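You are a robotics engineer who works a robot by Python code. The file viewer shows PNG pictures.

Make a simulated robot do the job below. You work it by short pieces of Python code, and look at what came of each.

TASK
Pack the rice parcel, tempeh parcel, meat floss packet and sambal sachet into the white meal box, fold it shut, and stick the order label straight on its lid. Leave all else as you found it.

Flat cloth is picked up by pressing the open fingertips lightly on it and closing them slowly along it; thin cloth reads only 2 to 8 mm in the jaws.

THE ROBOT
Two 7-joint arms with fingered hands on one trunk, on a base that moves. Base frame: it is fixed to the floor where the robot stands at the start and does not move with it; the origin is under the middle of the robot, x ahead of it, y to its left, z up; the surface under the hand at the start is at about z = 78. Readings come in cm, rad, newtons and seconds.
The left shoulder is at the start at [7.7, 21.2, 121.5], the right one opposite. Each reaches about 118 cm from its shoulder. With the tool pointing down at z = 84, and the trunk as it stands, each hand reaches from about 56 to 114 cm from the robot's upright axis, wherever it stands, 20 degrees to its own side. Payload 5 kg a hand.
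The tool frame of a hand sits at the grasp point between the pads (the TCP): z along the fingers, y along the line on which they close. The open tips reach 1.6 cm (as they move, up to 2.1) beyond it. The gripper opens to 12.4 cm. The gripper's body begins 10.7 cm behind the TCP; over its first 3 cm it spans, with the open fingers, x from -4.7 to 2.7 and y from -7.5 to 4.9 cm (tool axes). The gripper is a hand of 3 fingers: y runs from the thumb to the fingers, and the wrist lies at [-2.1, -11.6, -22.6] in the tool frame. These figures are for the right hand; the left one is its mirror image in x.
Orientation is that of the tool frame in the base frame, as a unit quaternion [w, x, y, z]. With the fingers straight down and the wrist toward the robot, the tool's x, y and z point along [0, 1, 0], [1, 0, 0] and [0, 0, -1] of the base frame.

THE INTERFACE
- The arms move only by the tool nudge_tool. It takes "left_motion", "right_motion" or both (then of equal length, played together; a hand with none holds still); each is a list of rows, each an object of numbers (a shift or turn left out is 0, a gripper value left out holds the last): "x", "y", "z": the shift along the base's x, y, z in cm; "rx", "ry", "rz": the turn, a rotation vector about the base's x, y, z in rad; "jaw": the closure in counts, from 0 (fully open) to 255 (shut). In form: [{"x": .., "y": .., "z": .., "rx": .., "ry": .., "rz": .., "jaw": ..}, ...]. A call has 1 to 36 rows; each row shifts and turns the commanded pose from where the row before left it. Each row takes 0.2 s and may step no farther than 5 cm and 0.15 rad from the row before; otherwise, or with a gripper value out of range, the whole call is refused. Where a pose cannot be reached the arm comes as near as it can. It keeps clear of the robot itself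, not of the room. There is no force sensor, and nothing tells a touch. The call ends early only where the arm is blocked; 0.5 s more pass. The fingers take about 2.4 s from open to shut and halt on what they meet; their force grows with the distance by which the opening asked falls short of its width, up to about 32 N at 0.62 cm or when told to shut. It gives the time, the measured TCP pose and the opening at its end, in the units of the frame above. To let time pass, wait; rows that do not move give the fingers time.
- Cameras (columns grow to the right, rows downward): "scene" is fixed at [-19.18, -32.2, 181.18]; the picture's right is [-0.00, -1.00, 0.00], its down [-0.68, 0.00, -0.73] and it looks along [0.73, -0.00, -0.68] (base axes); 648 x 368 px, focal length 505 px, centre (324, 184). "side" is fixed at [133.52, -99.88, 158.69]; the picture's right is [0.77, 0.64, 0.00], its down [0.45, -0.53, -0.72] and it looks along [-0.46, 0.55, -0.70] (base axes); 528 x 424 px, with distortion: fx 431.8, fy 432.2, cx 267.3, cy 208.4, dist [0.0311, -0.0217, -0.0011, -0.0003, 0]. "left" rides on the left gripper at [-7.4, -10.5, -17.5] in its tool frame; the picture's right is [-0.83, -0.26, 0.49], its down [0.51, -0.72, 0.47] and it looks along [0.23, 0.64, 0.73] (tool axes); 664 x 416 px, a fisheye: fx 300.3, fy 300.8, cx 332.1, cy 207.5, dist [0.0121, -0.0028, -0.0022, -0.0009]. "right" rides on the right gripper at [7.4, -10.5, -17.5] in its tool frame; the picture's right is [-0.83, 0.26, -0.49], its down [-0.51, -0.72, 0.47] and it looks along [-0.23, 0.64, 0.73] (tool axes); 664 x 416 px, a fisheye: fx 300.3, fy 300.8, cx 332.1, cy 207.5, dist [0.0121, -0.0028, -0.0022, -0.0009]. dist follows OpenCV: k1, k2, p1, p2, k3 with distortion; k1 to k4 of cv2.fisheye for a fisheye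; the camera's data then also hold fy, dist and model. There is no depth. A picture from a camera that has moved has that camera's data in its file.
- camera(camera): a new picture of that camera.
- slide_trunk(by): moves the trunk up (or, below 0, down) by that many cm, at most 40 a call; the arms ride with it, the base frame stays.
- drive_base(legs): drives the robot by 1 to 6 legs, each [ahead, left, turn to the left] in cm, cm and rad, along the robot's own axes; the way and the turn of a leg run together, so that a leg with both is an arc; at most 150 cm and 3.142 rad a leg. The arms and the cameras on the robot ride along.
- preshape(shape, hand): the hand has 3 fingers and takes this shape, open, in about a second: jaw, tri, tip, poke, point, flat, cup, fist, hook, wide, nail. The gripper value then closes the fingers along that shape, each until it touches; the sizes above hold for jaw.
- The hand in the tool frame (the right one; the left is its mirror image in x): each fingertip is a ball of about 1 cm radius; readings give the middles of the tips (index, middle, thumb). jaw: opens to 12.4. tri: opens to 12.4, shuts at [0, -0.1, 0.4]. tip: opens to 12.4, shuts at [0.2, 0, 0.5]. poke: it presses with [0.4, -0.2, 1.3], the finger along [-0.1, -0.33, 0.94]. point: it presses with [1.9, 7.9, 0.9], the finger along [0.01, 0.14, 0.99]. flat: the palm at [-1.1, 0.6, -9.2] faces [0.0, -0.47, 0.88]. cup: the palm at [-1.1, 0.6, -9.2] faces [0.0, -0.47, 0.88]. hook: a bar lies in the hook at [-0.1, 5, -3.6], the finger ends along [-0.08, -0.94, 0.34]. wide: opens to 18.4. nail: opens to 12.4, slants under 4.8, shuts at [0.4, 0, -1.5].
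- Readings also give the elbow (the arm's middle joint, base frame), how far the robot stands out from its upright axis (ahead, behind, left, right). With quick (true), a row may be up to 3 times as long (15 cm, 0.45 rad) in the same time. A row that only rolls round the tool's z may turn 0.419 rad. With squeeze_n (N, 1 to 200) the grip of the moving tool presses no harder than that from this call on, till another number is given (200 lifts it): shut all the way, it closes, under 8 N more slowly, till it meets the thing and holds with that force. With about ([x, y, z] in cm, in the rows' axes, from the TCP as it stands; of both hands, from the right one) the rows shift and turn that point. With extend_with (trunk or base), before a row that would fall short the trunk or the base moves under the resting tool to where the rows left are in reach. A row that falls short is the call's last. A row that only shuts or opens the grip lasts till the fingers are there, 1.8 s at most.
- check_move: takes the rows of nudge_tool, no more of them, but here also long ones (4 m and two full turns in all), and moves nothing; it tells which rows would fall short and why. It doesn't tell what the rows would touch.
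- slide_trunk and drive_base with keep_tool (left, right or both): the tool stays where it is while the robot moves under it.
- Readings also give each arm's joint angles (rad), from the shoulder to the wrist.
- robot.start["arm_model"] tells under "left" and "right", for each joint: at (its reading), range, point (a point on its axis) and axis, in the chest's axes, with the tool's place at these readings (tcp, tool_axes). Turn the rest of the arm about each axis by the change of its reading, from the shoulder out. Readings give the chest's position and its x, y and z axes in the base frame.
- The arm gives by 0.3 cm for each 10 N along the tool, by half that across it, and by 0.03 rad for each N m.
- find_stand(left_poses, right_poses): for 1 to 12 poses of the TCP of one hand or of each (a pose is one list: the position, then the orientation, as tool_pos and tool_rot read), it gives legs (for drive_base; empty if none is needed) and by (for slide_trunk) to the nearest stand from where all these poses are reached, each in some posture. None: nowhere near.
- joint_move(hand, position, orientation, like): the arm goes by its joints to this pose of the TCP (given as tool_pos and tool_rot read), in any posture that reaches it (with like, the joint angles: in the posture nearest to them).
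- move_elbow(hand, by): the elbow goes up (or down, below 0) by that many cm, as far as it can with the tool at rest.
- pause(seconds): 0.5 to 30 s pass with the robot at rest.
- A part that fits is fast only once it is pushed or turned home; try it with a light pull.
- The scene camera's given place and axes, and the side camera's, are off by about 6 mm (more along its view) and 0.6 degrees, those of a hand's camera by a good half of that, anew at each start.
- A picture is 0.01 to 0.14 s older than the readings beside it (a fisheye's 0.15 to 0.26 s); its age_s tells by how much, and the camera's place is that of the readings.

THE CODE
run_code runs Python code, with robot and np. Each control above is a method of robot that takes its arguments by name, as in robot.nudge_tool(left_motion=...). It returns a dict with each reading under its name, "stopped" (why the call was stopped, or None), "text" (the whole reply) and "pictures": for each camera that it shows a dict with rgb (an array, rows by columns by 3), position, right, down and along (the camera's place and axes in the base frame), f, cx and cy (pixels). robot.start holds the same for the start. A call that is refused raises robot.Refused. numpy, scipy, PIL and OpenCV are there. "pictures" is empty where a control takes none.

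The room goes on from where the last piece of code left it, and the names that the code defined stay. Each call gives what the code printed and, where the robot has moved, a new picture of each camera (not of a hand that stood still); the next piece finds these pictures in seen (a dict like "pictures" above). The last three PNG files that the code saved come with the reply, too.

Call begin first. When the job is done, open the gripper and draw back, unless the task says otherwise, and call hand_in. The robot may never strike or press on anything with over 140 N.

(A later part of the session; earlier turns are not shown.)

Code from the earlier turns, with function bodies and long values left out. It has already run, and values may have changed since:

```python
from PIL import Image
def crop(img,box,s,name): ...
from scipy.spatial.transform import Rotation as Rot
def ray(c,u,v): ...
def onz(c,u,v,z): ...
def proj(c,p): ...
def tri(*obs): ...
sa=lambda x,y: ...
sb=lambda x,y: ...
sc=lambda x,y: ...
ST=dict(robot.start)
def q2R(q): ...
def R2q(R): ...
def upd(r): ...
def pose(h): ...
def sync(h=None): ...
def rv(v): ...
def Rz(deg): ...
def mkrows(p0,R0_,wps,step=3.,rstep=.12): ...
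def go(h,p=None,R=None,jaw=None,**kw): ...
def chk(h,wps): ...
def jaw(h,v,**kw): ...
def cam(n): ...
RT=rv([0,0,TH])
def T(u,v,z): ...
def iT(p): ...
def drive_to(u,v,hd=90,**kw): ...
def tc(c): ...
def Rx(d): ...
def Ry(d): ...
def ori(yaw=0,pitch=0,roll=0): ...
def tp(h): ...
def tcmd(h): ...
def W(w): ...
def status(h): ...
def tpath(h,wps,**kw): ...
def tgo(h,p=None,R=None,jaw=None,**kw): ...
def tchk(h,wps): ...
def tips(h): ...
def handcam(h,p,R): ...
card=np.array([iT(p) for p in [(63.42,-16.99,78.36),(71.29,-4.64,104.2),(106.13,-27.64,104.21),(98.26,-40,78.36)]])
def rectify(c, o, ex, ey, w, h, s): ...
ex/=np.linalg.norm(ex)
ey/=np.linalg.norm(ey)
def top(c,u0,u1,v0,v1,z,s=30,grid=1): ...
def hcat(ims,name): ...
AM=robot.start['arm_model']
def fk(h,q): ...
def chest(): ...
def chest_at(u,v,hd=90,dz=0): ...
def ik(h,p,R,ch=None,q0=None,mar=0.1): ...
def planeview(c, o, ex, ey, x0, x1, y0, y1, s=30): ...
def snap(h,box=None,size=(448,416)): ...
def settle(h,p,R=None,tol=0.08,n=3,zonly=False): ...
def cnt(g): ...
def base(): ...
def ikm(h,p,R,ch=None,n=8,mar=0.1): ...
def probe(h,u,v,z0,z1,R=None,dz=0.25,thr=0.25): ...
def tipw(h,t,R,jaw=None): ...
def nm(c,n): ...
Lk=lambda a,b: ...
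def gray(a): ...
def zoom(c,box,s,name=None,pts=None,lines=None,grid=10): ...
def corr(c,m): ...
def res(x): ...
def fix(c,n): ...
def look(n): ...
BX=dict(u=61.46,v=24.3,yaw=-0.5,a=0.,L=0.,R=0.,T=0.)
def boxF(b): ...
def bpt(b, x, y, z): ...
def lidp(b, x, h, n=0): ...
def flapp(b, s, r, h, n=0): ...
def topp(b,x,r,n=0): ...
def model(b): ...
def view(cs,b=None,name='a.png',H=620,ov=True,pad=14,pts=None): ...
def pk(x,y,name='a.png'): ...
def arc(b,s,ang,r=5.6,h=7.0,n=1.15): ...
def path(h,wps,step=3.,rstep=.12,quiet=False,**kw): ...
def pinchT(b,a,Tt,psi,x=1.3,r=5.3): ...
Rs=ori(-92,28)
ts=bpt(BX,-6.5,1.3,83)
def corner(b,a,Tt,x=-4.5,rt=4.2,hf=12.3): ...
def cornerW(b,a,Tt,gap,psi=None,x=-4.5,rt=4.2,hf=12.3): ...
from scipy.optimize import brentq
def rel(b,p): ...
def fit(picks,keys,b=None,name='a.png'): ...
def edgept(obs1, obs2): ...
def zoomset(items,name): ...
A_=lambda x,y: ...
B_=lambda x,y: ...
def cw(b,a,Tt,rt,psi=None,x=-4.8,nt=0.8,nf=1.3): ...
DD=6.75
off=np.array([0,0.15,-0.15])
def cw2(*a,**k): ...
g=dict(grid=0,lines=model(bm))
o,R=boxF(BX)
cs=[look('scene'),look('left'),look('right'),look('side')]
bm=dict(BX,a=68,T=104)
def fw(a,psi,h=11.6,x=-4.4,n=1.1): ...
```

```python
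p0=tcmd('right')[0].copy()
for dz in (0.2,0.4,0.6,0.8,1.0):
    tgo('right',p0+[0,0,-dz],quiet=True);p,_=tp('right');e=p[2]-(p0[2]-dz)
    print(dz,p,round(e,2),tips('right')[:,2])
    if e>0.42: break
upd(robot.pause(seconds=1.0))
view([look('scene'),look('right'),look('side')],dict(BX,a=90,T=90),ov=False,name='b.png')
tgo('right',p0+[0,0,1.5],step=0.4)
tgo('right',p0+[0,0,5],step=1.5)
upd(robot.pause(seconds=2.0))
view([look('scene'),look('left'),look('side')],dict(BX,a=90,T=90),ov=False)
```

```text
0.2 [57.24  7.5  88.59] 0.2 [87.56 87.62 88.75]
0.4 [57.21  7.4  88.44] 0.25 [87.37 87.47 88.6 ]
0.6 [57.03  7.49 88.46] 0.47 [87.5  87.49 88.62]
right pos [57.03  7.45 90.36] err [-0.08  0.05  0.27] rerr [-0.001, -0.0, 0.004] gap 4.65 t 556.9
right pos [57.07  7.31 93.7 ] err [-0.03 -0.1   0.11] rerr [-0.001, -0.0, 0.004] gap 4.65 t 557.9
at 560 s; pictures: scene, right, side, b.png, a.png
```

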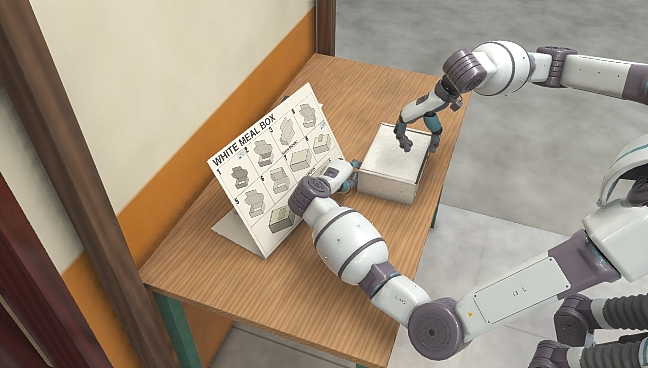

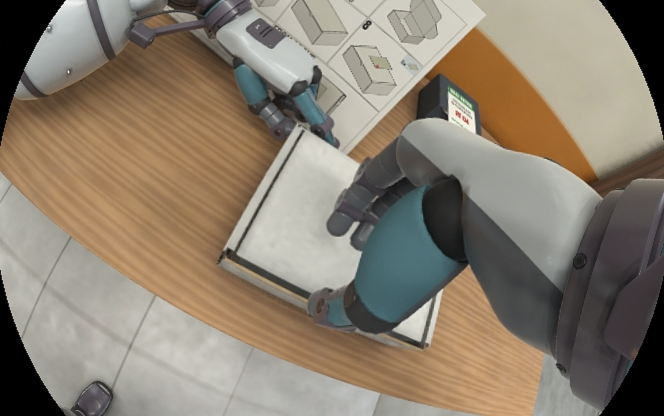

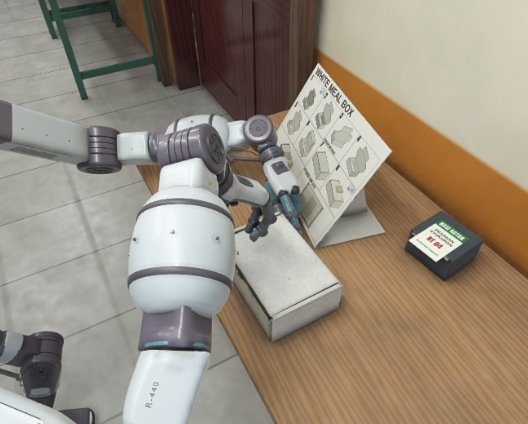

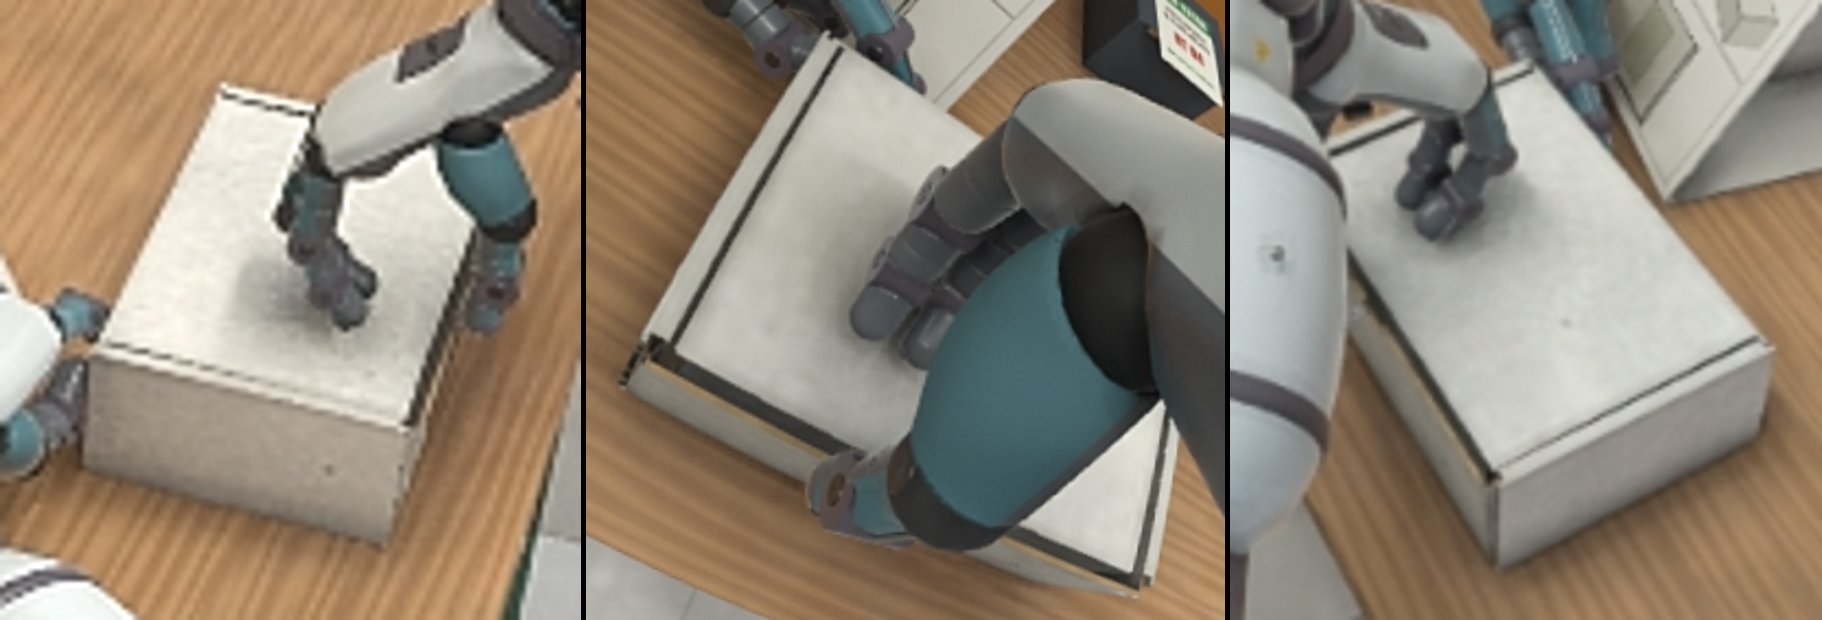

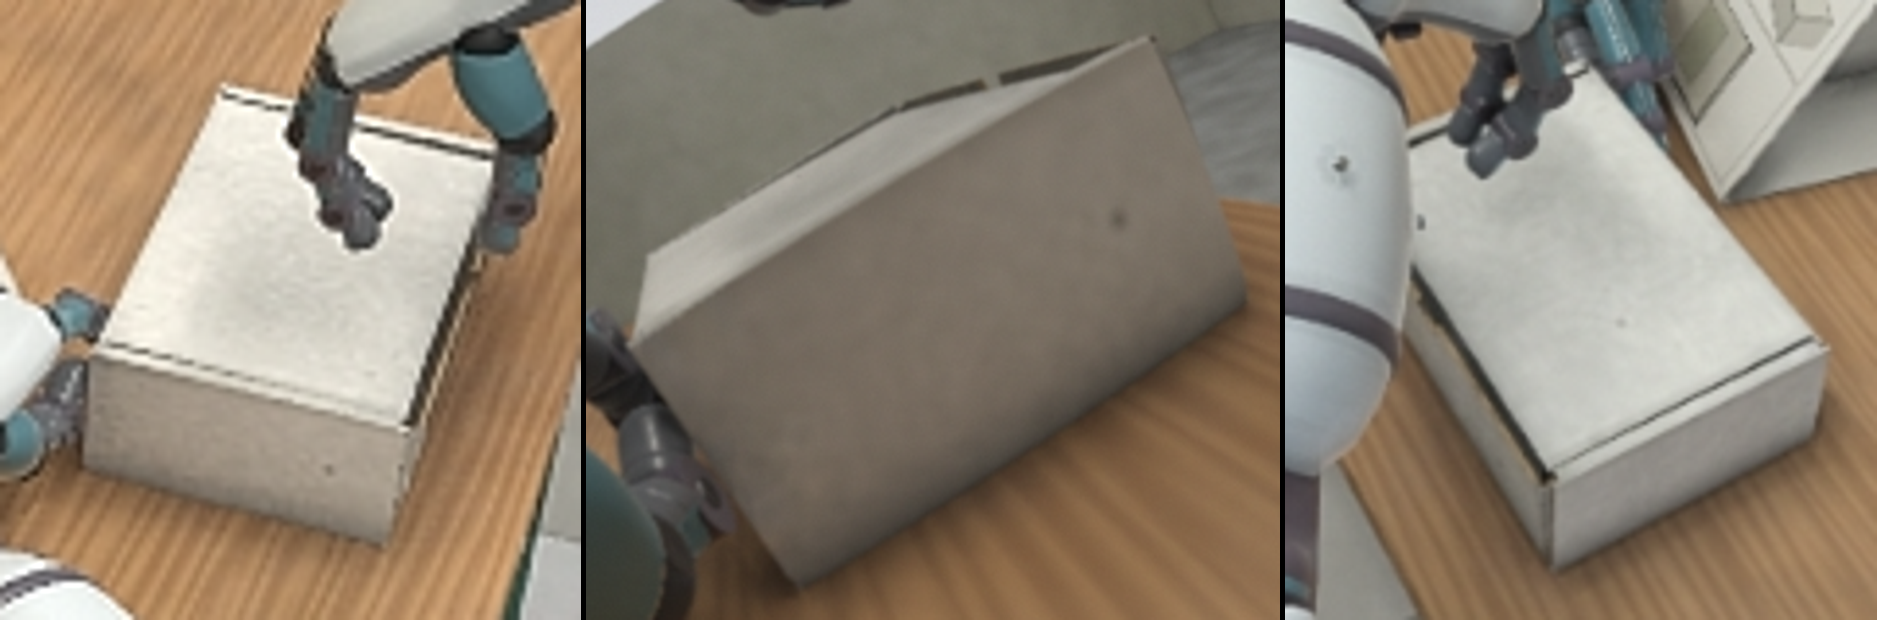

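```python
tpath('left',[tipw('left',ts+[0,1.0,0],Rs),tipw('left',(45,25,85),Rs),tipw('left',(36,20,93),ori(-75,25)),((20,4,102),ori(-35,12))],step=2)
tpath('right',[((70,6,104),ori(-5,0))])
drive_to(45,-50,72);drive_to(45,-50,90)
print(tp('left')[0],tp('right')[0],ST['right_joint angles'],iT(ST['right_elbow']))
jaw('right',cnt(6))
w=[((78,20,104),ori(0,0)),((82,42,100),ori(0,0))]
r=tchk('right',w)
```

```text
left pos [ 19.79   4.05 101.7 ] err [-0.21  0.05 -0.3 ] rerr [0.013, -0.02, -0.003] gap 11.91 t 565.5
right pos [ 70.01   5.85 104.18] err [ 0.01 -0.15  0.18] rerr [-0.007, -0.005, 0.001] gap 4.65 t 567.2
robot at [ 44.63 -49.99   0.  ] 71.69324376664328
robot at [ 45.04 -49.87   0.  ] 89.85600587229037
[  8.15   0.43 101.66] [ 55.18  17.61 104.06] [1.712, 0.791, -1.002, 2.162, 0.967, -1.609, 0.935] [ 98.02  -7.9  110.22]
right gap 5.86 [[0.76, 3.94, 0.48], [-1.63, 4.02, 0.45], [0.0, -4.09, 0.4]]
right every row is in reach
at 572 s; pictures: scene, right, left, side
```

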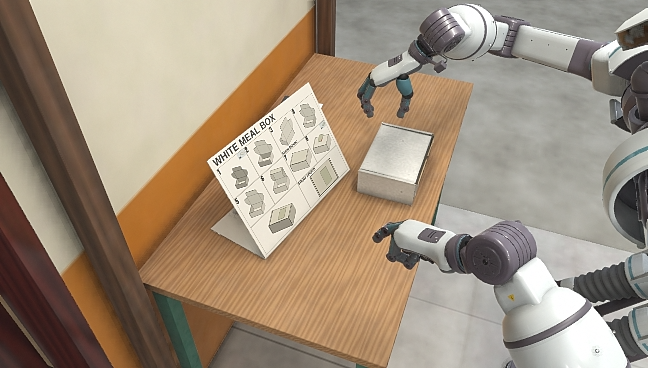

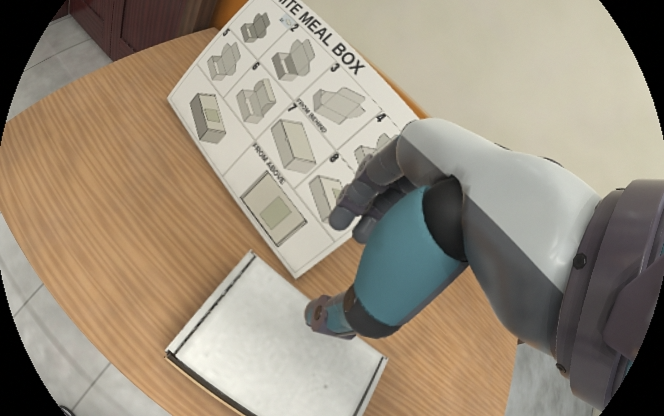

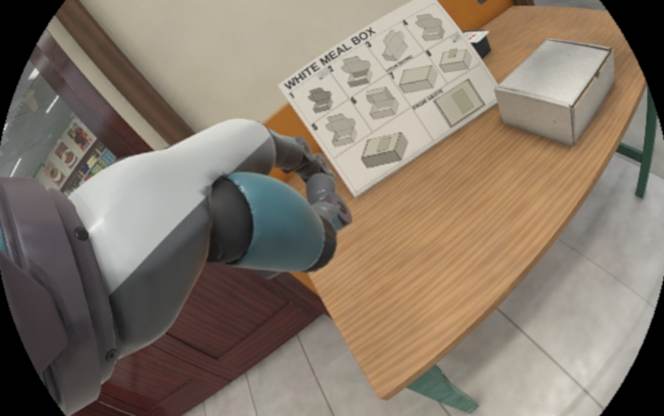

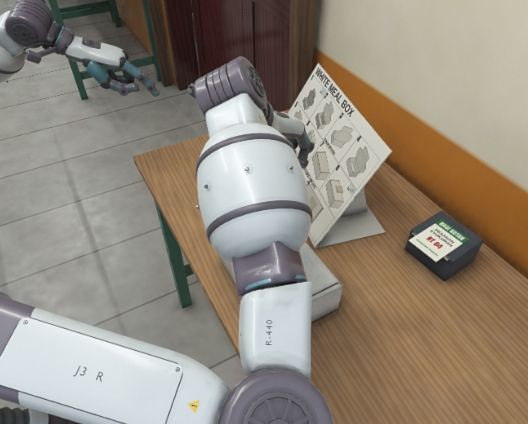

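```python
c=look('right')
Image.fromarray(rectify(c,card[1]+20*ex+10.5*ey,ex,ey,22,20,45)).save('b.png')
tpath('right',w,step=2.5);print(ST['right_joint angles'],iT(ST['right_elbow']))
LB1=look('right')
w=[((88,50,93),ori(25,10))]
r=tchk('right',w)
if 'every row' in r['text']: tpath('right',w,step=2)
LB2=look('right');LBs=look('side')
def around(c,p,half,s):
    uv=proj(c,p)[0];return (c,(int(uv[0]-half),int(uv[1]-half),int(uv[0]+half),int(uv[1]+half)),s,dict(grid=0))
pl=np.array([71.5,54,82])
zoomset([around(LB1,pl,65,4.3),around(LB2,pl,80,3.5),around(LBs,pl,45,6)],'a.png')
```

```text
right pos [81.93 42.01 99.97] err [-0.07  0.01 -0.03] rerr [0.0, -0.002, 0.003] gap 5.89 t 576.9
[1.709, 0.833, -0.942, 1.408, 0.981, -1.278, 0.45] [ 99.75  -9.47 110.87]
right every row is in reach
right pos [87.98 50.21 92.77] err [-0.02  0.21 -0.23] rerr [-0.001, 0.003, 0.008] gap 5.89 t 578.8
at 579 s; pictures: scene, right, side, b.png, a.png
```

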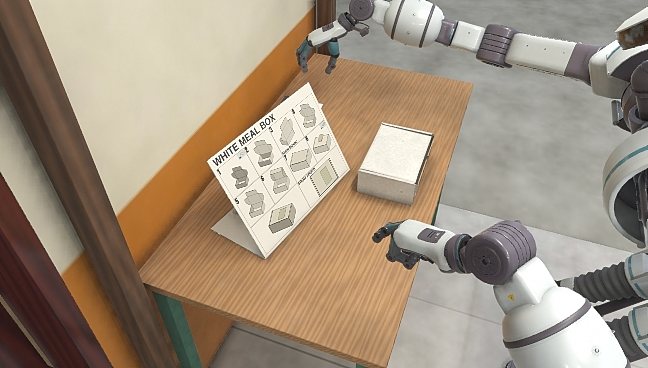

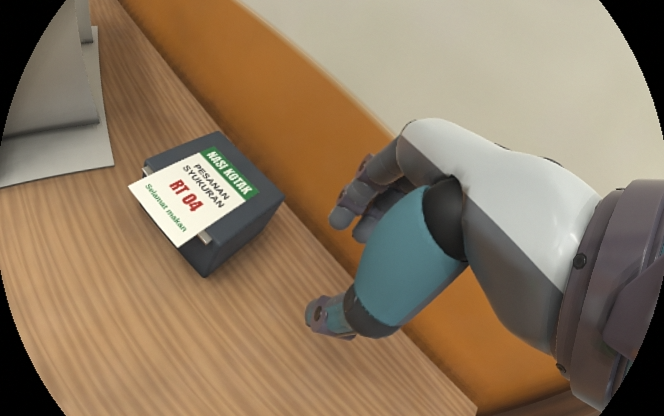

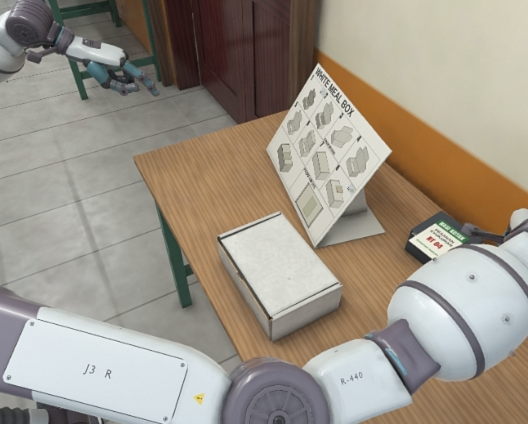

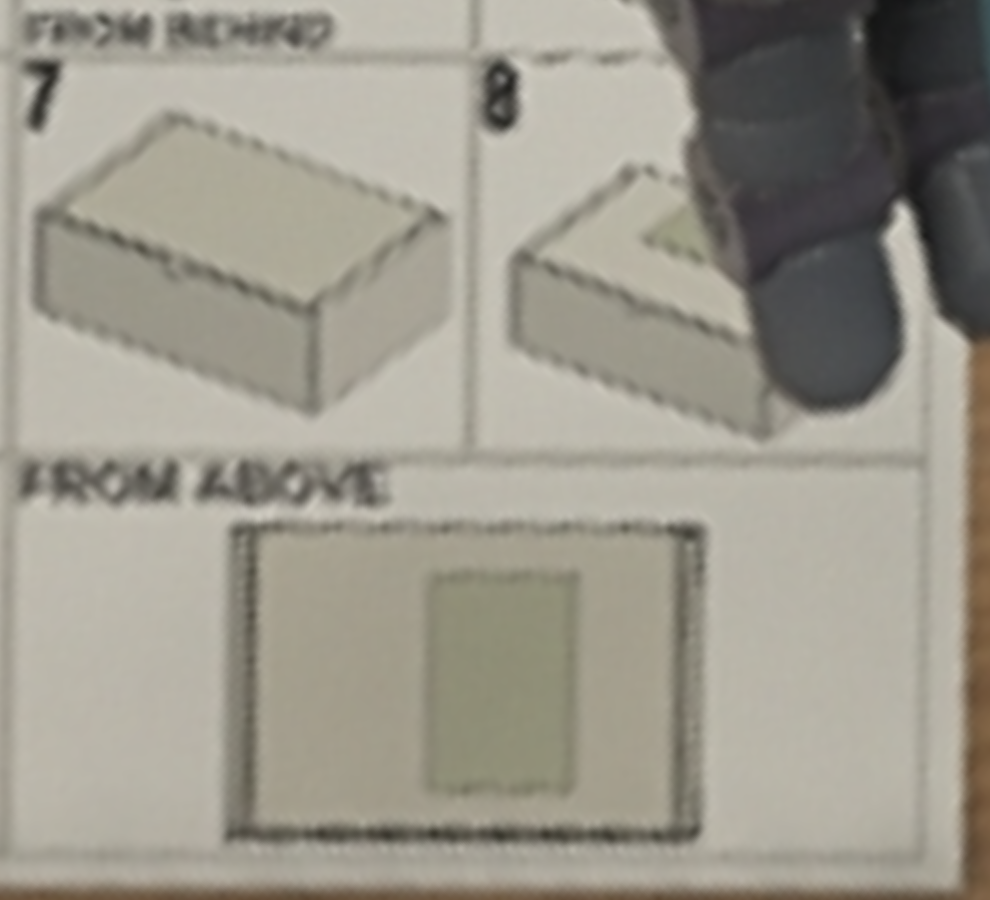

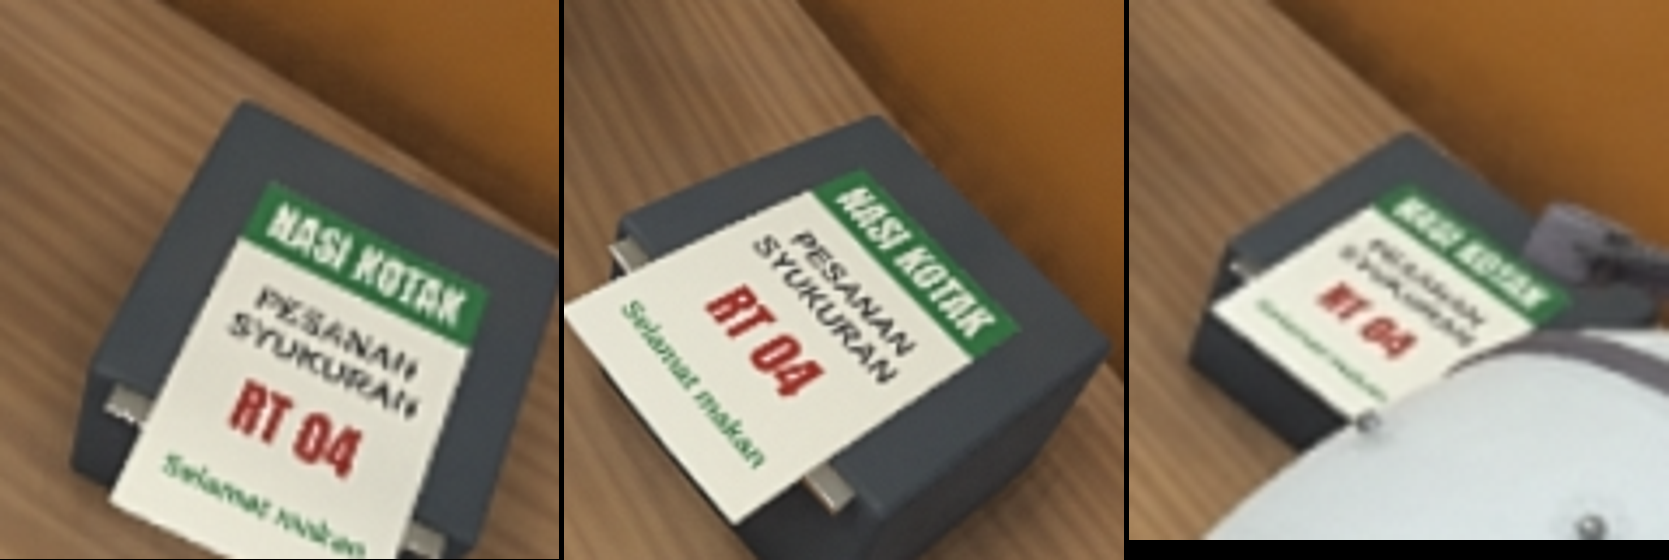

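```python
P={}
P['BL']=[(275,182),(862,170),(1403,187)]
P['BR']=[(491,289),(1020,322),(1578,293)]
P['FL']=[(111,502),(565,310),(1213,308)]
P['FR']=[(735,524),(1362,428)]
P['dBL']=[(245,102),(875,117),(1408,132)]
P['dFL']=[(92,370),(622,217),(1228,242)]
for k,v in P.items():
    try:
        print(k, tri(*[pk(x,y,'a.png') for x,y in v]))
    except Exception as e:
        print(k,'err',e)
status('right'); status('left')
```

```text
BL (array([69.81, 54.48, 85.53]), [0.21, 0.1, 0.29])
BR (array([77.29, 55.3 , 85.87]), [0.03, 0.08, 0.09])
FL (array([71.01, 43.33, 85.38]), [0.07, 0.08, 0.02])
FR (array([78.08, 44.33, 84.94]), [0.25, 0.25])
dBL (array([67.52, 56.81, 85.35]), [0.09, 0.05, 0.08])
dFL (array([68.61, 46.32, 85.3 ]), [0.05, 0.11, 0.06])
right pos [87.98 50.21 92.77] err [-0.02  0.21 -0.23] rerr [-0.001, 0.003, 0.008] gap 5.89 t 578.8
left pos [  8.14   0.5  101.71] err [-0.01  0.07  0.05] rerr [0.0, 0.0, 0.0] gap 11.91 t 578.8
at 579 s; pictures: none, as the robot has not moved
```

```python
cS=look('side');cC=look('scene');cR=look('right')
hcat([top(c,62,86,38,62,85.4,s=22) for c in (LB1,LB2,cS)],'a2.png')
Image.fromarray(cR['rgb']).resize((1328,832),Image.LANCZOS).save('b.png')
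zoomset([around(cS,(74,49,84),50,8),around(cC,(74,49,84),40,9)],'c.png')
```

```text
at 579 s; pictures: a2.png, b.png, c.png
```

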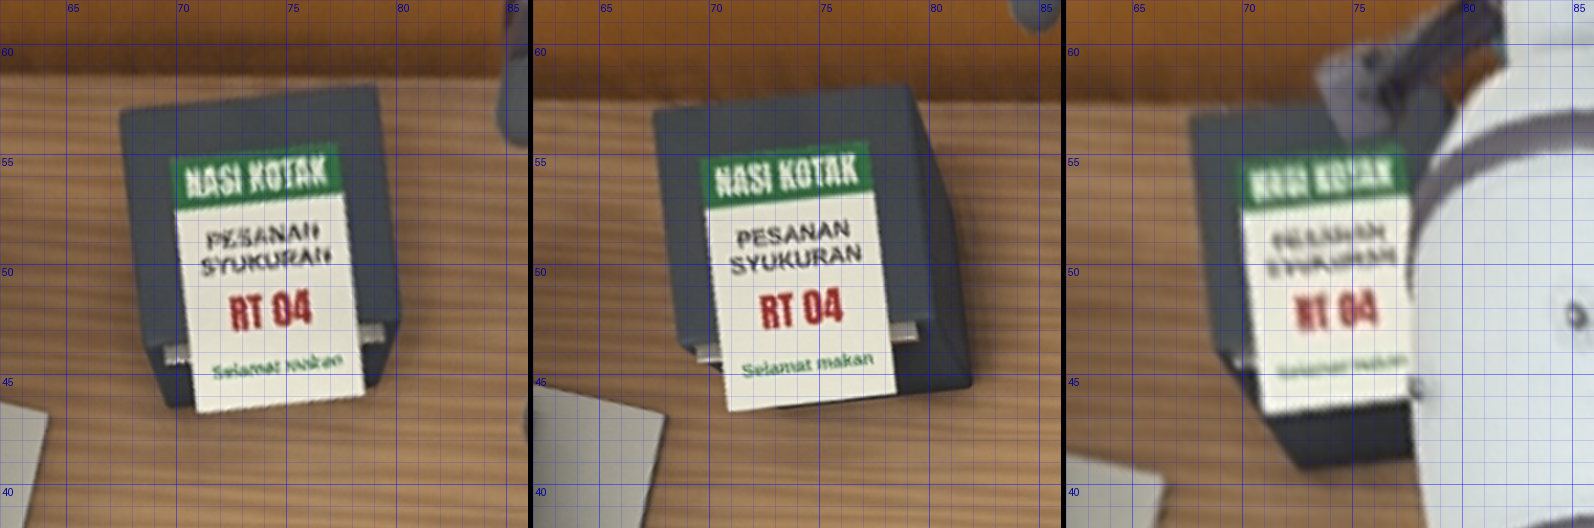

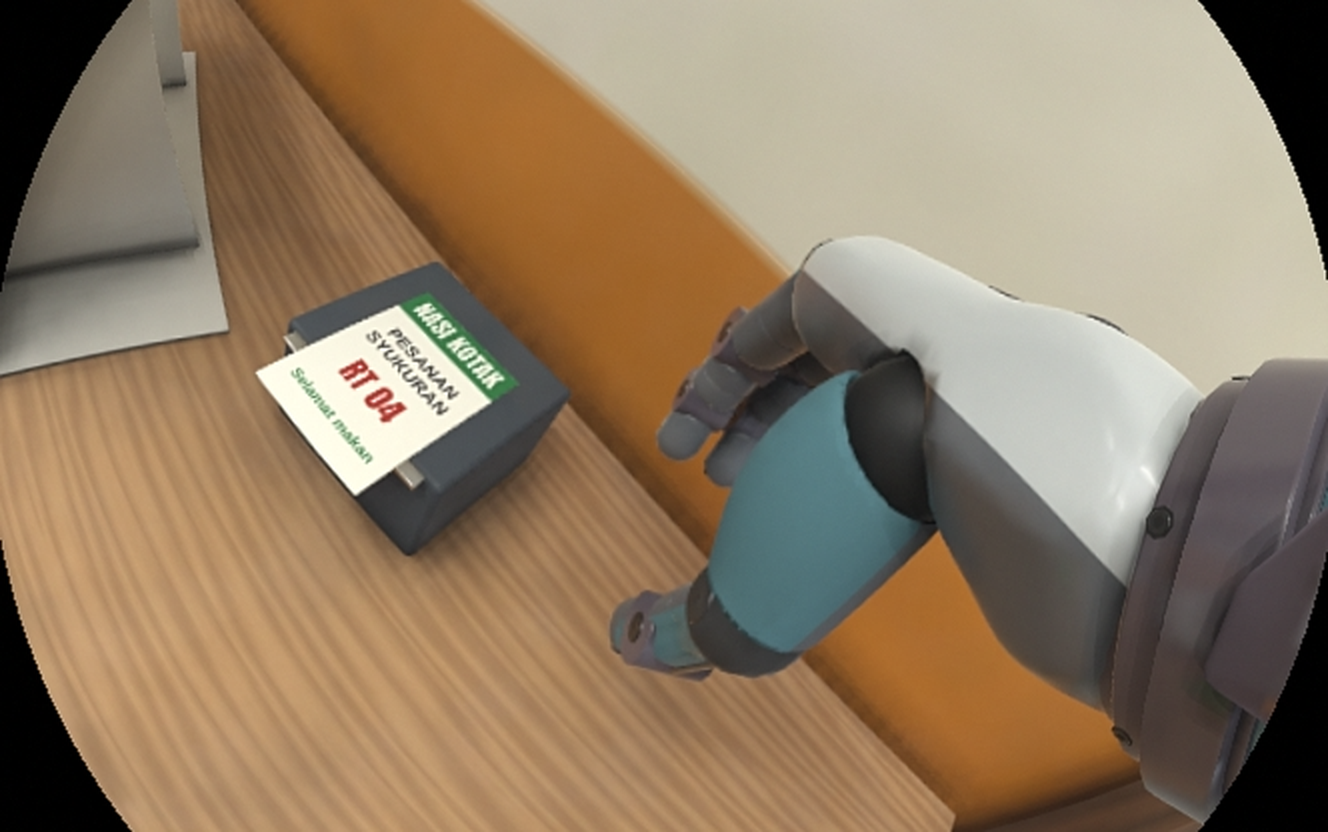

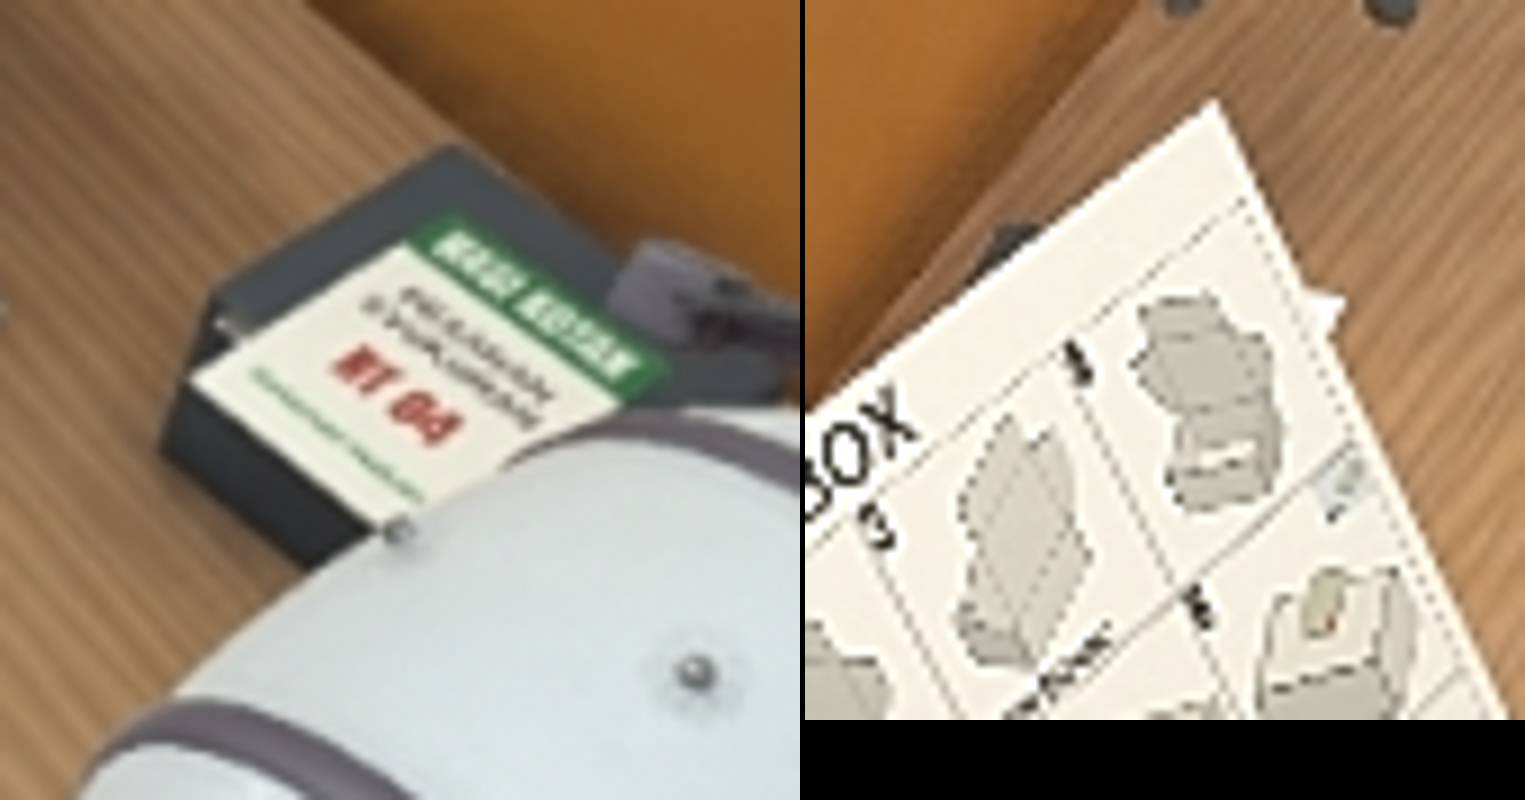

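```python
def inv(yaw,dip=0,roll=0): return ori(yaw,90-dip)@Rz(180+roll)
print(inv(0).round(2))
for base in [(45,-50,90),(60,-50,90),(75,-50,90),(60,-62,90)]:
    ch=chest_at(*base)
    for yaw in (6,30,50,96):
        for nm,p,R in (('pick',(74.7,44.5,85.4),inv(yaw,0)),('place',(64,8.8,91),inv(yaw-7,20))):
            o=ikm('right',p,R,ch,n=12)
            print(base,yaw,nm,[(np.round(q,1).tolist(),np.round(el).tolist(),round(m,2)) for q,el,m in o[:2]])
```

```text
[[ 1.  0.  0.]
 [ 0. -0.  1.]
 [ 0. -1. -0.]]
(45, -50, 90) 6 pick [([1.7, 0.9, -1.6, 1.6, 0.5, -0.7, -2.0], [101.0, -12.0, 109.0], 0.91), ([1.6, 0.9, -1.5, 1.6, 0.5, -0.7, -2.0], [101.0, -12.0, 108.0], 0.91)]
(45, -50, 90) 6 place []
(45, -50, 90) 30 pick [([1.1, 0.7, -0.5, 1.5, -2.1, 0.9, -0.3], [95.0, -19.0, 91.0], 0.77), ([1.1, 0.7, -0.5, 1.5, -2.1, 0.9, -0.3], [95.0, -19.0, 91.0], 0.77)]
(45, -50, 90) 30 place []
(45, -50, 90) 50 pick [([1.3, 0.8, -0.8, 1.3, -1.4, 0.9, -0.9], [99.0, -15.0, 99.0], 1.15), ([1.3, 0.8, -0.8, 1.3, -1.5, 0.9, -0.9], [99.0, -15.0, 98.0], 1.14)]
(45, -50, 90) 50 place [([0.6, 0.4, 0.1, 2.4, 0.8, -1.9, 2.9], [84.0, -34.0, 77.0], 0.1), ([0.6, 0.4, 0.1, 2.4, 0.8, -1.9, 2.9], [84.0, -34.0, 77.0], 0.1)]
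(45, -50, 90) 96 pick []
(45, -50, 90) 96 place [([2.0, 1.3, -1.8, 2.1, 1.9, -0.9, 2.2], [111.0, -25.0, 120.0], 0.42), ([1.4, 1.3, -1.1, 2.1, 1.8, -1.1, 2.3], [111.0, -27.0, 112.0], 0.42)]
(60, -50, 90) 6 pick [([1.7, 0.7, -1.6, 1.6, 0.4, -0.9, -1.8], [108.0, -5.0, 108.0], 0.9), ([1.7, 0.7, -1.5, 1.6, 0.4, -0.9, -1.9], [108.0, -6.0, 106.0], 0.9)]
(60, -50, 90) 6 place [([2.2, 0.5, -2.0, 2.4, -2.3, 1.5, 2.0], [103.0, 1.0, 123.0], 0.13), ([1.6, 0.6, -1.4, 2.4, -2.5, 1.8, 1.6], [105.0, -5.0, 102.0], 0.13)]
(60, -50, 90) 30 pick [([1.9, 0.8, -1.9, 1.6, 0.7, -0.4, -2.2], [112.0, -6.0, 115.0], 0.67), ([1.2, 0.6, -0.7, 1.6, -2.4, 0.9, 0.0], [105.0, -15.0, 90.0], 0.5)]
(60, -50, 90) 30 place []
(60, -50, 90) 50 pick [([1.3, 0.6, -0.8, 1.4, -1.8, 0.8, -0.6], [108.0, -12.0, 95.0], 1.05), ([1.2, 0.5, -0.5, 1.4, -1.9, 1.0, -0.6], [103.0, -13.0, 90.0], 0.92)]
(60, -50, 90) 50 place []
(60, -50, 90) 96 pick [([1.7, 0.3, -0.9, 0.4, -1.3, 1.6, -1.8], [94.0, 1.0, 106.0], 0.34), ([1.9, 0.3, -2.1, 0.4, -0.2, 1.4, -1.9], [94.0, 3.0, 111.0], 0.34)]
(60, -50, 90) 96 place [([2.2, 1.0, -2.0, 2.2, 1.7, -0.8, 2.6], [119.0, -13.0, 123.0], 0.36), ([1.4, 0.9, -1.0, 2.2, -1.6, 1.2, -0.5], [118.0, -17.0, 104.0], 0.36)]
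(75, -50, 90) 6 pick [([1.7, 0.4, -1.6, 1.5, 0.3, -1.0, -1.8], [113.0, -0.0, 105.0], 0.82), ([1.8, 0.4, -1.6, 1.5, 0.4, -1.0, -1.7], [112.0, 1.0, 107.0], 0.82)]
(75, -50, 90) 6 place [([2.2, 0.2, -1.9, 2.2, -2.2, 1.5, 2.1], [101.0, 5.0, 125.0], 0.35), ([2.1, 0.2, -1.9, 2.2, 0.9, -1.6, -1.1], [102.0, 5.0, 121.0], 0.35)]
(75, -50, 90) 30 pick [([1.8, 0.5, -1.8, 1.5, 0.6, -0.6, -2.1], [118.0, -1.0, 111.0], 0.81), ([2.2, 0.4, -2.2, 1.5, 0.3, -0.4, -1.5], [113.0, 3.0, 123.0], 0.33)]
(75, -50, 90) 30 place [([2.0, 0.4, -1.8, 2.3, -2.4, 1.4, 1.6], [111.0, 3.0, 118.0], 0.24), ([1.6, 0.4, -1.4, 2.3, -2.5, 1.7, 1.3], [112.0, -2.0, 100.0], 0.24)]
(75, -50, 90) 50 pick [([1.3, 0.5, -0.8, 1.4, -2.0, 0.8, -0.3], [115.0, -9.0, 93.0], 0.82), ([1.2, 0.4, -0.7, 1.4, -2.1, 0.9, -0.4], [112.0, -10.0, 90.0], 0.75)]
(75, -50, 90) 50 place [([1.9, 0.5, -1.7, 2.3, -2.3, 1.2, 1.1], [118.0, 0.0, 115.0], 0.22), ([1.4, 0.5, -1.2, 2.3, -2.4, 1.5, 0.8], [116.0, -7.0, 96.0], 0.22)]
(75, -50, 90) 96 pick [([1.6, 0.2, -0.8, 0.6, -1.4, 1.4, -1.6], [104.0, 1.0, 102.0], 0.54), ([1.7, 0.2, -1.0, 0.6, -1.3, 1.4, -1.6], [105.0, 2.0, 104.0], 0.54)]
(75, -50, 90) 96 place [([1.5, 0.6, -1.1, 2.1, -1.8, 1.3, -0.2], [122.0, -8.0, 100.0], 0.42), ([1.4, 0.6, -1.0, 2.1, -1.9, 1.4, -0.3], [120.0, -9.0, 96.0], 0.42)]
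(60, -62, 90) 6 pick [([1.8, 0.5, -1.6, 1.2, 0.6, -0.7, -2.0], [101.0, -12.0, 108.0], 0.9), ([1.8, 0.5, -1.6, 1.2, 0.6, -0.7, -2.0], [101.0, -12.0, 109.0], 0.89)]
(60, -62, 90) 6 place [([2.3, 0.5, -2.1, 2.1, -2.2, 1.2, 1.8], [101.0, -11.0, 129.0], 0.39), ([1.9, 0.6, -1.7, 2.1, 0.8, -1.5, -1.5], [105.0, -13.0, 115.0], 0.39)]
(60, -62, 90) 30 pick [([1.4, 0.4, -0.7, 1.1, -2.2, 0.8, -0.2], [98.0, -18.0, 95.0], 0.66), ([1.4, 0.4, -0.6, 1.1, -2.2, 0.8, -0.3], [97.0, -18.0, 93.0], 0.62)]
(60, -62, 90) 30 place [([2.2, 0.7, -2.0, 2.2, -2.3, 1.0, 1.3], [110.0, -16.0, 124.0], 0.34), ([1.4, 0.7, -1.0, 2.2, -2.4, 1.5, 0.8], [108.0, -23.0, 96.0], 0.34)]
(60, -62, 90) 50 pick [([1.5, 0.4, -0.9, 0.9, -1.6, 0.8, -0.9], [99.0, -15.0, 100.0], 0.83), ([1.5, 0.4, -0.7, 0.9, 1.4, -0.9, 2.3], [97.0, -15.0, 98.0], 0.75)]
(60, -62, 90) 50 place [([2.1, 0.8, -1.9, 2.1, -2.1, 0.8, 0.8], [114.0, -19.0, 122.0], 0.38), ([1.3, 0.7, -0.9, 2.1, -2.2, 1.4, 0.3], [110.0, -27.0, 95.0], 0.38)]
(60, -62, 90) 96 pick []
(60, -62, 90) 96 place [([1.5, 0.8, -1.1, 1.8, -1.6, 1.2, -0.7], [114.0, -23.0, 105.0], 0.68), ([2.2, 0.8, -2.0, 1.8, 2.0, -0.8, 2.3], [114.0, -20.0, 124.0], 0.59)]
at 579 s; pictures: none, as the robot has not moved
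```

```python
def trace(h,wps,ch,q0,n=5):
    q=np.array(q0);rg=np.array(AM[h]['range'])
    for (p0,R0),(p1,R1) in zip(wps[:-1],wps[1:]):
        w=Rot.from_matrix(R1@R0.T).as_rotvec();em=0
        for t in np.linspace(0,1,n+1)[1:]:
            q,e,el=ik(h,np.array(p0)*(1-t)+np.array(p1)*t,rv(w*t)@R0,ch,q,0.05);em=max(em,e)
        print('  ',np.round(p1,1),np.round(q,2),'el',np.round(el),'err',round(em,2),'mar',round(float(np.min(np.minimum(q-rg[:,0],rg[:,1]-q))),2))
wps=[((80,20,105),inv(6,5)),((80,20,105),inv(6,5)),((75.5,38,85.4),inv(6,5)),((74.7,44.5,85.4),inv(6,5)),((74.7,42,96),inv(6,5)),((64,9,98),inv(-1,10)),((64,9,91),inv(-1,28)),((64,0,94),inv(-1,28))]
for base in [(65,-66,90),(72,-68,90),(60,-72,90),(70,-75,90)]:
    print(base);trace('right',wps,chest_at(*base),[1.8,0.5,-1.6,1.6,0.6,-0.9,-1.8])
print(ST['right_fingertips'], (tips('right')-tp('right')[0])@tp('right')[1])
```

```text
(65, -66, 90)
   [ 80  20 105] [ 1.94  0.82 -1.46  1.97  0.74 -1.21 -1.98] el [119. -23. 117.] err 0.0 mar 0.55
   [75.5 38.  85.4] [ 1.77  0.47 -1.54  1.26  0.62 -0.82 -2.09] el [104. -16. 108.] err 0.0 mar 0.87
   [74.7 44.5 85.4] [ 1.81  0.32 -1.58  0.96  0.77 -0.7  -2.23] el [ 98. -13. 109.] err 0.0 mar 0.73
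   [74.7 42.  96. ] [ 1.92  0.42 -1.55  1.18  0.81 -0.87 -2.21] el [103. -14. 114.] err 0.0 mar 0.79
   [64  9 98] [ 1.99  0.49 -1.65  2.06  0.69 -1.53 -1.51] el [106. -15. 117.] err 0.0 mar 0.46
   [64  9 91] [ 2.    0.47 -1.69  1.91  1.02 -1.42 -1.61] el [105. -14. 118.] err 0.0 mar 0.59
   [64  0 94] [ 2.1   0.49 -1.74  2.14  1.06 -1.48 -1.42] el [105. -14. 121.] err 0.0 mar 0.37
(72, -68, 90)
   [ 80  20 105] [ 1.97  0.67 -1.49  1.88  0.72 -1.25 -1.92] el [120. -21. 117.] err 0.0 mar 0.63
   [75.5 38.  85.4] [ 1.78  0.32 -1.54  1.12  0.62 -0.83 -2.09] el [105. -16. 108.] err 0.0 mar 0.72
   [74.7 44.5 85.4] [ 1.81  0.16 -1.56  0.76  0.79 -0.69 -2.28] el [ 97. -14. 109.] err 0.0 mar 0.56
   [74.7 42.  96. ] [ 1.92  0.27 -1.54  1.03  0.81 -0.87 -2.22] el [103. -14. 114.] err 0.0 mar 0.67
   [64  9 98] [ 2.01  0.33 -1.67  1.91  0.72 -1.53 -1.48] el [106. -14. 118.] err 0.0 mar 0.48
   [64  9 91] [ 2.01  0.32 -1.69  1.77  1.04 -1.42 -1.6 ] el [105. -14. 118.] err 0.0 mar 0.59
   [64  0 94] [ 2.11  0.33 -1.75  2.    1.09 -1.47 -1.4 ] el [105. -14. 122.] err 0.0 mar 0.52
(60, -72, 90)
   [ 80  20 105] [ 1.95  0.84 -1.46  1.8   0.8  -1.09 -2.12] el [114. -30. 117.] err 0.0 mar 0.71
   [75.5 38.  85.4] [ 1.82  0.42 -1.59  1.02  0.81 -0.67 -2.27] el [ 97. -21. 109.] err 0.0 mar 0.73
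   [74.7 44.5 85.4] [ 1.83  0.21 -1.59  0.58  1.1  -0.55 -2.61] el [ 87. -18. 110.] err 0.0 mar 0.4
   [74.7 42.  96. ] [ 1.95  0.36 -1.58  0.91  1.   -0.73 -2.44] el [ 95. -19. 115.] err 0.0 mar 0.57
   [64  9 98] [ 1.94  0.58 -1.58  1.96  0.68 -1.44 -1.67] el [104. -23. 115.] err 0.0 mar 0.55
   [64  9 91] [ 1.96  0.54 -1.63  1.81  1.02 -1.37 -1.79] el [103. -22. 116.] err 0.0 mar 0.63
   [64  0 94] [ 2.04  0.59 -1.68  2.05  1.05 -1.45 -1.61] el [105. -23. 119.] err 0.0 mar 0.46
(70, -75, 90)
   [ 80  20 105] [ 1.97  0.63 -1.48  1.68  0.77 -1.14 -2.05] el [117. -27. 117.] err 0.0 mar 0.83
   [75.5 38.  85.4] [ 1.82  0.19 -1.56  0.77  0.82 -0.67 -2.31] el [ 97. -21. 109.] err 0.0 mar 0.59
   [74.7 44.5 85.4] [ 1.82 -0.1  -1.41  0.16  1.13 -0.49 -2.85] el [ 83. -21. 109.] err 1.91 mar 0.12
   [74.7 42.  96. ] [ 1.93  0.11 -1.53  0.6   1.02 -0.72 -2.52] el [ 93. -20. 114.] err 1.01 mar 0.48
   [64  9 98] [ 1.96  0.36 -1.6   1.77  0.7  -1.44 -1.64] el [105. -21. 116.] err 0.0 mar 0.56
   [64  9 91] [ 1.98  0.32 -1.64  1.6   1.04 -1.37 -1.77] el [103. -21. 116.] err 0.0 mar 0.63
   [64  0 94] [ 2.07  0.37 -1.69  1.86  1.08 -1.44 -1.57] el [105. -21. 120.] err 0.0 mar 0.57
[[0.76, 3.94, 0.48], [-1.63, 4.02, 0.45], [0.0, -4.09, 0.4]] [[ 0.76  3.94  0.48]
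 [-1.63  4.02  0.45]
 [ 0.   -4.09  0.4 ]]
at 579 s; pictures: none, as the robot has not moved
```

```python
tpath('right',[((90,45,106),ori(25,10)),((88,18,112),ori(10,20))])
drive_to(65,-65,90)
status('right');status('left')
R=inv(6,5);p=(90,8,110)
q,e,el=ik('right',p,R,None,[1.94,0.82,-1.46,1.97,0.74,-1.21,-1.98]);print(q,e,el)
print(ST['right_joint angles'])
```

```text
right pos [ 88.12  17.89 112.14] err [ 0.12 -0.11  0.14] rerr [0.004, 0.001, 0.004] gap 5.89 t 582.7
robot at [ 64.96 -64.62   0.  ] 90.25707632888194
right pos [107.88   3.19 112.11] err [0. 0. 0.] rerr [0.0, 0.0, 0.0] gap 5.89 t 585.2
left pos [ 27.82 -14.53 101.62] err [0. 0. 0.] rerr [0.0, 0.0, 0.0] gap 11.91 t 585.2
[ 1.95  1.17 -1.37  2.32  0.85 -1.25 -2.01] 0.00031407488799089253 [128.64 -35.04 119.39]
[1.384, 1.573, -0.693, 2.135, 1.213, -0.82, 0.546]
at 585 s; pictures: scene, right, left, side
```

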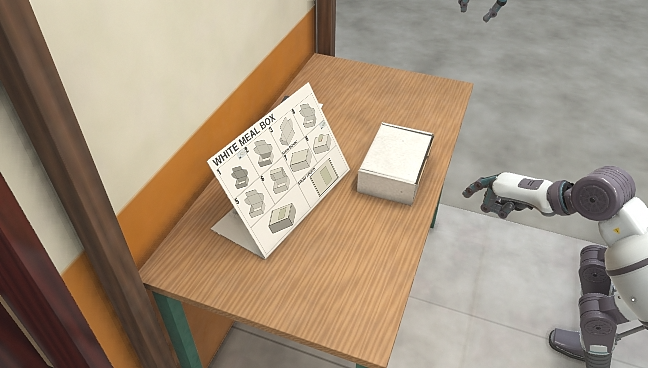

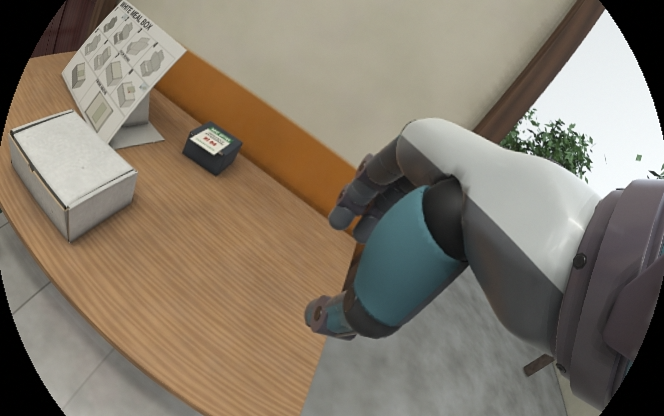

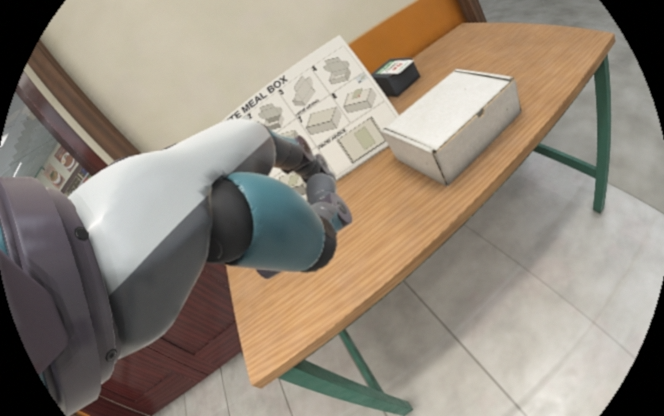

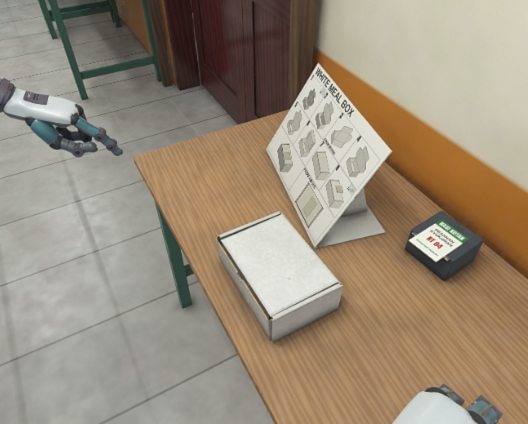

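```python
def quat(Rt):
    x,y,z,w=Rot.from_matrix(RT@Rt).as_quat();return [w,x,y,z]
cC=look('scene');cS=look('side');cR=look('right');cL=look('left')
o=np.array((17.55,36.8,78.4));ex=np.array((58.3,27.6,78.4))-o;ey=np.array((20.5,51.1,104.2))-o
Wc,Hc=np.linalg.norm(ex),np.linalg.norm(ey);ex/=Wc;ey/=Hc
hcat([Image.fromarray(rectify(c,o+Hc*ey,ex,-ey,Wc,Hc,20)) for c in (cC,cL)],'a.png')
R=inv(6,5);p=(92,16,110)
q,e,el=ik('right',p,R,None,[1.94,0.82,-1.46,1.97,0.74,-1.21,-1.98]);print(q,e,el)
r=upd(robot.joint_move(hand='right',position=list(map(float,T(*p))),orientation=quat(R),like=list(map(float,q))));sync()
print(r['text'][:300]);status('right');print(ST['right_joint angles'],iT(ST['right_elbow']))
```

```text
[ 1.96  1.11 -1.38  2.11  0.88 -1.16 -2.13] 0.00016655161044245125 [127.14 -32.34 119.28]
clock: 590.1
left_tool_pos: [55.06, -68.81, 101.73]
left_tool_rot: [0.041, 0.321, 0.94, 0.106]
left_finger_gap: 11.91
left_shape: point
left_fingertips: [[-1.87, 7.69, 0.02], [1.4, -0.85, -6.9], [-2.24, 3.76, -3.27]]
left_joint angles: [0.089, 1.061, 0.693, 2.508, 1.187, -1.229, 0.312]
left_elbow: [
right pos [ 92.09  15.91 110.03] err [0. 0. 0.] rerr [0.0, 0.0, 0.0] gap 5.89 t 590.1
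[1.925, 1.101, -1.333, 2.11, 0.878, -1.18, -2.143] [127.27 -32.17 117.87]
at 590 s; pictures: scene, right, side, a.png
```

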